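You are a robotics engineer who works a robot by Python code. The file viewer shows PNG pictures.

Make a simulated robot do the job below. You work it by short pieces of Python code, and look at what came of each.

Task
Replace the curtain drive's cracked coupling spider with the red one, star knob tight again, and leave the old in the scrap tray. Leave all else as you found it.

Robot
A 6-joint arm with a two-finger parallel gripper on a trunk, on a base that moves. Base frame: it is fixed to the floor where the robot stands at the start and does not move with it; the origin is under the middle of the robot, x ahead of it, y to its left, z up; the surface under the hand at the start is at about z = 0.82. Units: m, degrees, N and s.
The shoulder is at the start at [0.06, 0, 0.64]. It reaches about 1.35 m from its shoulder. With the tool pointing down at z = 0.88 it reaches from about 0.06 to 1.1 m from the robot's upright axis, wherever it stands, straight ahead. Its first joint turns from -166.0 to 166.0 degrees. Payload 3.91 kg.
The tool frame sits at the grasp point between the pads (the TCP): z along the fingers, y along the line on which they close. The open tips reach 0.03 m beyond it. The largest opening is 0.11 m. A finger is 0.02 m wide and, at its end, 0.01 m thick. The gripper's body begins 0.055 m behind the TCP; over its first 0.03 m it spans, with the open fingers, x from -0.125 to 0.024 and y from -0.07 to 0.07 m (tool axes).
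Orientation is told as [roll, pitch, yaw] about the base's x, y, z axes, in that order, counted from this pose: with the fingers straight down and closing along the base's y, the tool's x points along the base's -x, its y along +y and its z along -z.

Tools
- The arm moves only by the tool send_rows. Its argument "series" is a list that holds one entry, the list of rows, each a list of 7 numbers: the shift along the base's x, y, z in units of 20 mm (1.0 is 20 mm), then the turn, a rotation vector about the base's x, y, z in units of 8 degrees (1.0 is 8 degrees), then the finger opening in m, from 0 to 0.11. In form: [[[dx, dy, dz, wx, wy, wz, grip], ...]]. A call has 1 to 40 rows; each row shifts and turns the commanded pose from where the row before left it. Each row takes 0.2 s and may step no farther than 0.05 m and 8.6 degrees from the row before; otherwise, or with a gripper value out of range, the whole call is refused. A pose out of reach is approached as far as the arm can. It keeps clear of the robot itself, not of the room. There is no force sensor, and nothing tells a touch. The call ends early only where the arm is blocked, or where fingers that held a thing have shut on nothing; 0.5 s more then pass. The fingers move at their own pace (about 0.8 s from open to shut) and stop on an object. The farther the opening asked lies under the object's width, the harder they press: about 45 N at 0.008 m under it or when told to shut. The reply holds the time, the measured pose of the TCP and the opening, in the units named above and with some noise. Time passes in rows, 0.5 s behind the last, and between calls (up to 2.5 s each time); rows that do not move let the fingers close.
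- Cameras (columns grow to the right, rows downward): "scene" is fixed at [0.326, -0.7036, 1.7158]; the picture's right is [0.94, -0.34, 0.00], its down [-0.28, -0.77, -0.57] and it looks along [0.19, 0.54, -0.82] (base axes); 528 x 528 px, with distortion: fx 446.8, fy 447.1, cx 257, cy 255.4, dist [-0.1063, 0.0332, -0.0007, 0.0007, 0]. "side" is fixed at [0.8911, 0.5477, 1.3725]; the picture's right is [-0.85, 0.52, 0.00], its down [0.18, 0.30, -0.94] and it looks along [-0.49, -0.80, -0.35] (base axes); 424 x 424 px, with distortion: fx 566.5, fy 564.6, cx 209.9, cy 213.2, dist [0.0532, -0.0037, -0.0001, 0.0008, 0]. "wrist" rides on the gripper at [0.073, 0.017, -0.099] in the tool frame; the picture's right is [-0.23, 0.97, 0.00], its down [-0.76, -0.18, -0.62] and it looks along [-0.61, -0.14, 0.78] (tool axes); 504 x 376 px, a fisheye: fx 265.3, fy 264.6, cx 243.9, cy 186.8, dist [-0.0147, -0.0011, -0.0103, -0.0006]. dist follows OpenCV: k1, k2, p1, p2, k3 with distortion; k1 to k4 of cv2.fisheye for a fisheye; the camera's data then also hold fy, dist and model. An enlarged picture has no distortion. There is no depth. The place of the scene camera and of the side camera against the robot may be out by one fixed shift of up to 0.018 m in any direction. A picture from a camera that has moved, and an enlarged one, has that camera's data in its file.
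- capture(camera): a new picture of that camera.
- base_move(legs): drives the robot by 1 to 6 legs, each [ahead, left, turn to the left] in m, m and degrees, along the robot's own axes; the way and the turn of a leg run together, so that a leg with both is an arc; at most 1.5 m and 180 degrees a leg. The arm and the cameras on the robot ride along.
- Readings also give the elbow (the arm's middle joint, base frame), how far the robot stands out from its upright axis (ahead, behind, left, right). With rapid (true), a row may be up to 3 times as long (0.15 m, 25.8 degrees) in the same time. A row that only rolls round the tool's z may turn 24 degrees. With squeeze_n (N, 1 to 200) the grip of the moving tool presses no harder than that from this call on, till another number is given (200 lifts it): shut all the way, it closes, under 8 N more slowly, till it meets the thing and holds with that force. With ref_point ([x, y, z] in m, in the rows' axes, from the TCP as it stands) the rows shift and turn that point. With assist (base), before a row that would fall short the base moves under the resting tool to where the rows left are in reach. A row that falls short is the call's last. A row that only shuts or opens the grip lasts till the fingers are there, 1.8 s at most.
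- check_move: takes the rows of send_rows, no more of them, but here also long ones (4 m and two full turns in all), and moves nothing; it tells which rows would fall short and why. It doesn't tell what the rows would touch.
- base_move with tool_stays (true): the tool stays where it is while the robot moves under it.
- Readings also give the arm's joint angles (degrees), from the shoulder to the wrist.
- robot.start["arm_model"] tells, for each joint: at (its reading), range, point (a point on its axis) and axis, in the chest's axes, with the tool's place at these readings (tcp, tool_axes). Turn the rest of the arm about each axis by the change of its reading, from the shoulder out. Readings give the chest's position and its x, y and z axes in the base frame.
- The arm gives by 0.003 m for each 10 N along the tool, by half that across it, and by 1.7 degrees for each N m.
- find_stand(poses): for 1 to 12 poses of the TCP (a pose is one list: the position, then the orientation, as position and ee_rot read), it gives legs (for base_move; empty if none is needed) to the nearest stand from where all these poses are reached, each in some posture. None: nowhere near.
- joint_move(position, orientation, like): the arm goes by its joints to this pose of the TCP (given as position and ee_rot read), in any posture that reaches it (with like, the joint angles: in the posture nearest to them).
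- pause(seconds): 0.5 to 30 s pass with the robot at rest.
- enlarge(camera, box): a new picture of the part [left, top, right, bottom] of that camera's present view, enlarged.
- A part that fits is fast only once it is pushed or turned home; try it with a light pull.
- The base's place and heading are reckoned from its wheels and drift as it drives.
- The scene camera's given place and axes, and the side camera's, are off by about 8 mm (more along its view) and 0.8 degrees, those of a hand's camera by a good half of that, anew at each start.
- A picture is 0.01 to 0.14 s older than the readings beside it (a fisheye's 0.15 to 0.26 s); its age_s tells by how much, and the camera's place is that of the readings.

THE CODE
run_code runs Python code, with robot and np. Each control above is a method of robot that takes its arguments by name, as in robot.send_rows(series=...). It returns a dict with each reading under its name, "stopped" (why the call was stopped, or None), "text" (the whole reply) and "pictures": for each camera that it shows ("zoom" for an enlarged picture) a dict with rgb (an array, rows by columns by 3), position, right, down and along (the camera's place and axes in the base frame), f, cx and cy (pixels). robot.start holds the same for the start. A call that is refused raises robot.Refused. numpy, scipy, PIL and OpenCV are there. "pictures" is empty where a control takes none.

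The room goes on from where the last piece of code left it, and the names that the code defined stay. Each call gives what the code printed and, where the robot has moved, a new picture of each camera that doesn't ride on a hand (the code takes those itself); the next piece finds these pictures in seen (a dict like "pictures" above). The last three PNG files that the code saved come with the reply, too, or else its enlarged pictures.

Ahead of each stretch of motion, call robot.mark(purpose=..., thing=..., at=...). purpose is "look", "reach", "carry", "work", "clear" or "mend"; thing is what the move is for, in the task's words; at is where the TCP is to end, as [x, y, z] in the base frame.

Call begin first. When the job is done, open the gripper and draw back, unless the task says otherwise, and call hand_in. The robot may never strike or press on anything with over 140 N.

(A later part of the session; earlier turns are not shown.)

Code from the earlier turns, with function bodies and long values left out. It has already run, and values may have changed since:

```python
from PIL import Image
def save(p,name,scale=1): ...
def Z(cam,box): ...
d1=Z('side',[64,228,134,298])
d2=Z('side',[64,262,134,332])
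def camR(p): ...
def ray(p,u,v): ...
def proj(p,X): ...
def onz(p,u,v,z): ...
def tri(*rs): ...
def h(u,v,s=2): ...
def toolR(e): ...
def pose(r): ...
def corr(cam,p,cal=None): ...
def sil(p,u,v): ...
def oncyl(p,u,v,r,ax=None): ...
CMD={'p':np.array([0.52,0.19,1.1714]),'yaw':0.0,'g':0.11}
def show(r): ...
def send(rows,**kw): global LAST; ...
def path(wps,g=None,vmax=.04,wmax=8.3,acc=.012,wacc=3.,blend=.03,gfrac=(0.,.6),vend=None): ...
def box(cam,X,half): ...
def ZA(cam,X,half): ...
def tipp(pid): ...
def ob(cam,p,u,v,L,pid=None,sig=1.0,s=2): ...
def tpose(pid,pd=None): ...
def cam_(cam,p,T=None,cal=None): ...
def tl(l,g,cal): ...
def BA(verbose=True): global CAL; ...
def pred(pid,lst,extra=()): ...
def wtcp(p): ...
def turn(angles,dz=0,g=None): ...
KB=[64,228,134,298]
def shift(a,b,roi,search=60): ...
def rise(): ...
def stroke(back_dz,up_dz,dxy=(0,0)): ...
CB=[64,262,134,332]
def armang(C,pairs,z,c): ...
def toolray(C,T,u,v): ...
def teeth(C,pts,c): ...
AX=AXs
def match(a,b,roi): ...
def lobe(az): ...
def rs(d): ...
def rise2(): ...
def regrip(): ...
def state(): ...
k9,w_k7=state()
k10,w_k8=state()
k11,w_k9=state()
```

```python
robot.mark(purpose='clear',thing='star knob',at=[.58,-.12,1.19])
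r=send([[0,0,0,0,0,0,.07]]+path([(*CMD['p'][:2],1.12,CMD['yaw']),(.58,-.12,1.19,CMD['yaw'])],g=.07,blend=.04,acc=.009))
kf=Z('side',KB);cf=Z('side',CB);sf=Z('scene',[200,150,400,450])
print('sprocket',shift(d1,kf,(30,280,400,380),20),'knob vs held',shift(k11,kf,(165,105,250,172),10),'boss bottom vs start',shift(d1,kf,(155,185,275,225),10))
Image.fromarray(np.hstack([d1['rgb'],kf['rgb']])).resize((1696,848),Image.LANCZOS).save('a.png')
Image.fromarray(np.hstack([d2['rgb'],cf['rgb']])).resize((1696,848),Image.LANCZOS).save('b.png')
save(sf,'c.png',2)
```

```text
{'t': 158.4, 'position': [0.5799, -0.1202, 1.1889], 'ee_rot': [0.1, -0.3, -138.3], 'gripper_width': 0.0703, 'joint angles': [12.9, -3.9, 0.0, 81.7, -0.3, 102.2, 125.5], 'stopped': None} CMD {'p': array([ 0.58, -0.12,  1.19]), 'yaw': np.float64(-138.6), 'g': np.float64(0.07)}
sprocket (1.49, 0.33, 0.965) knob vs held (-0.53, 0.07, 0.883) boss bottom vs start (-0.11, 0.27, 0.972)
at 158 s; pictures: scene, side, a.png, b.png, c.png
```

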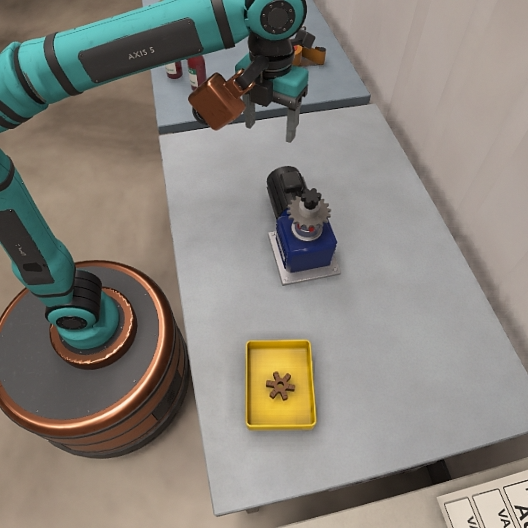

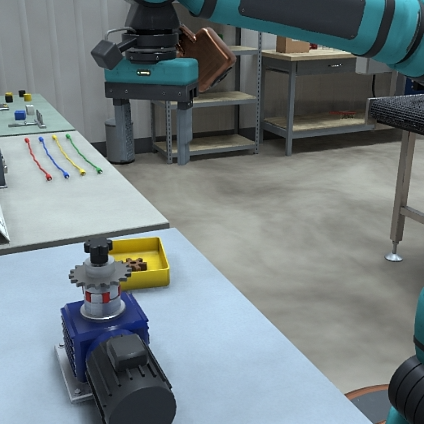

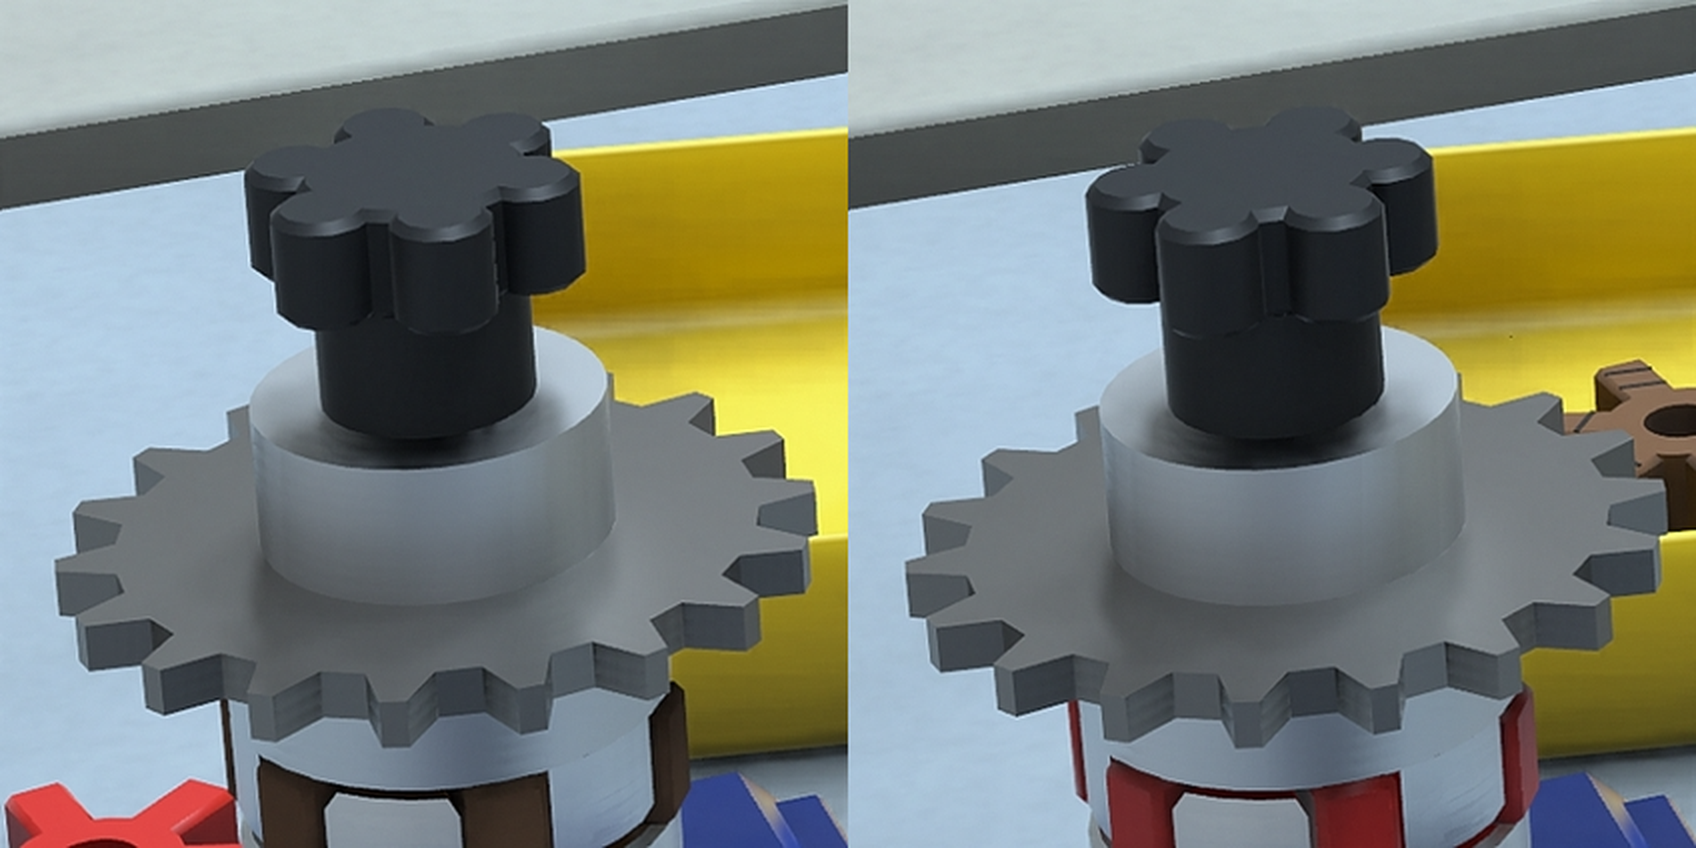

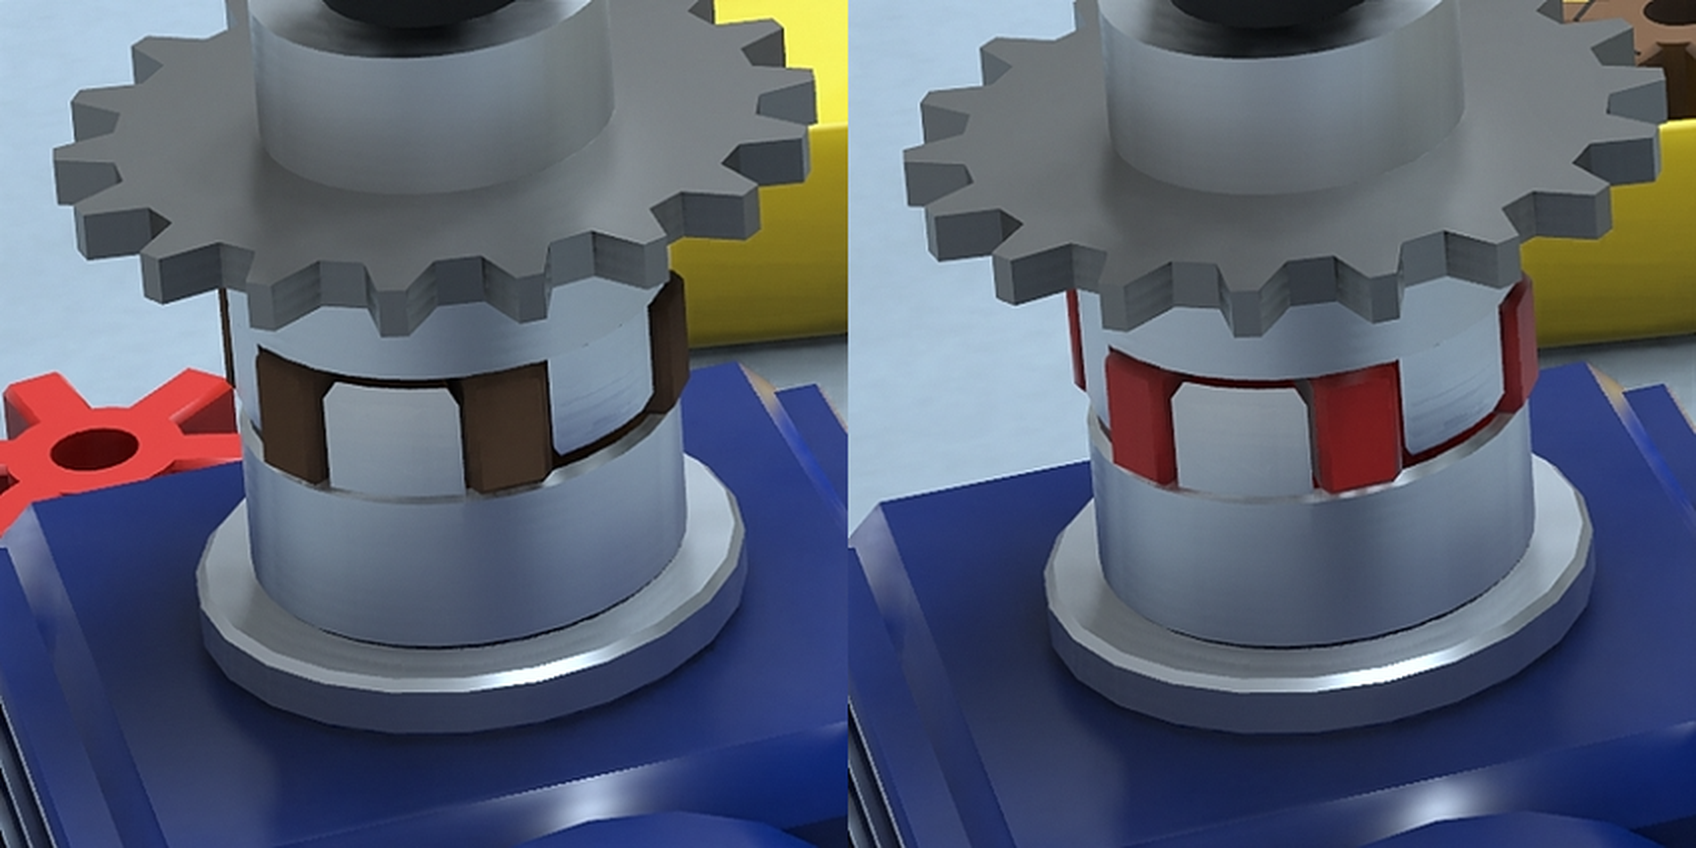

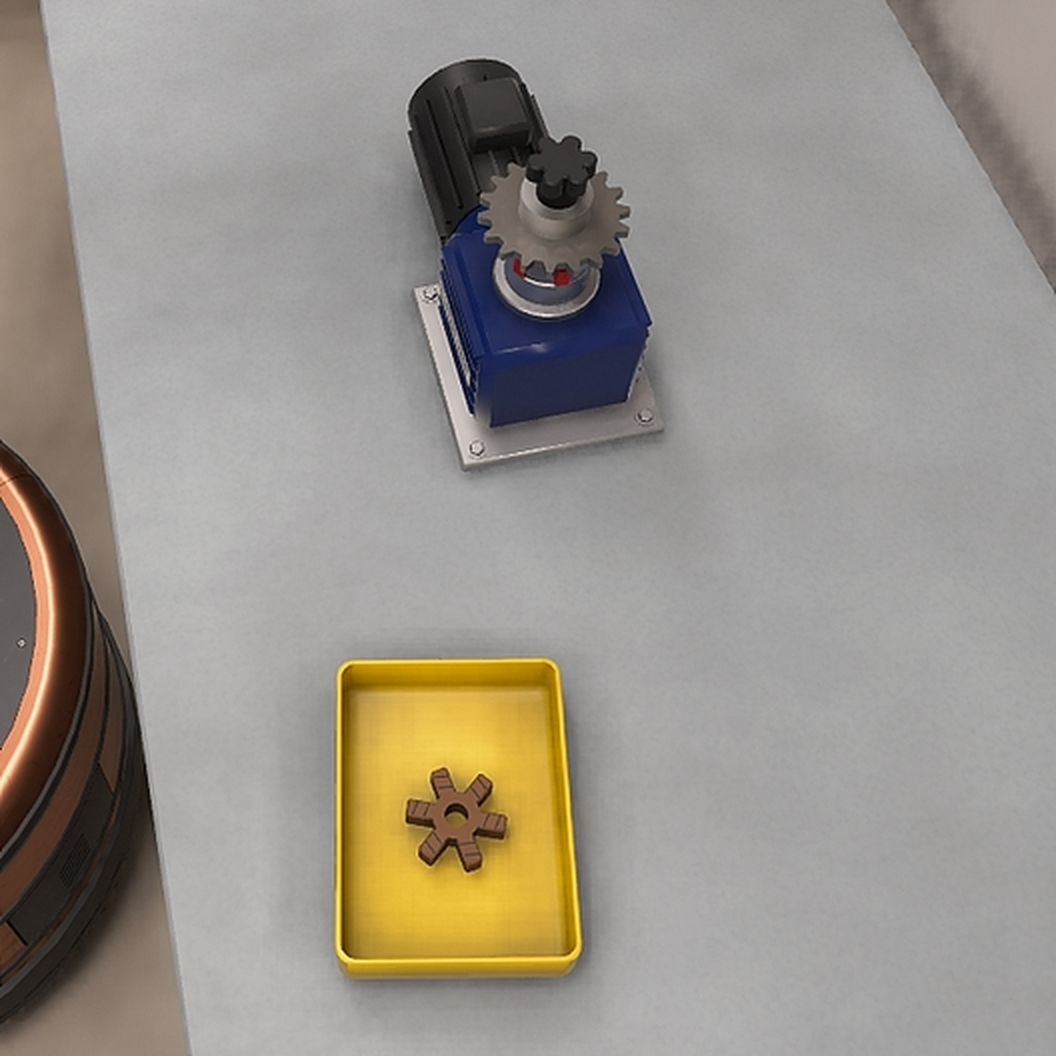

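Request:
hand_in()

```text
Handed in.
```

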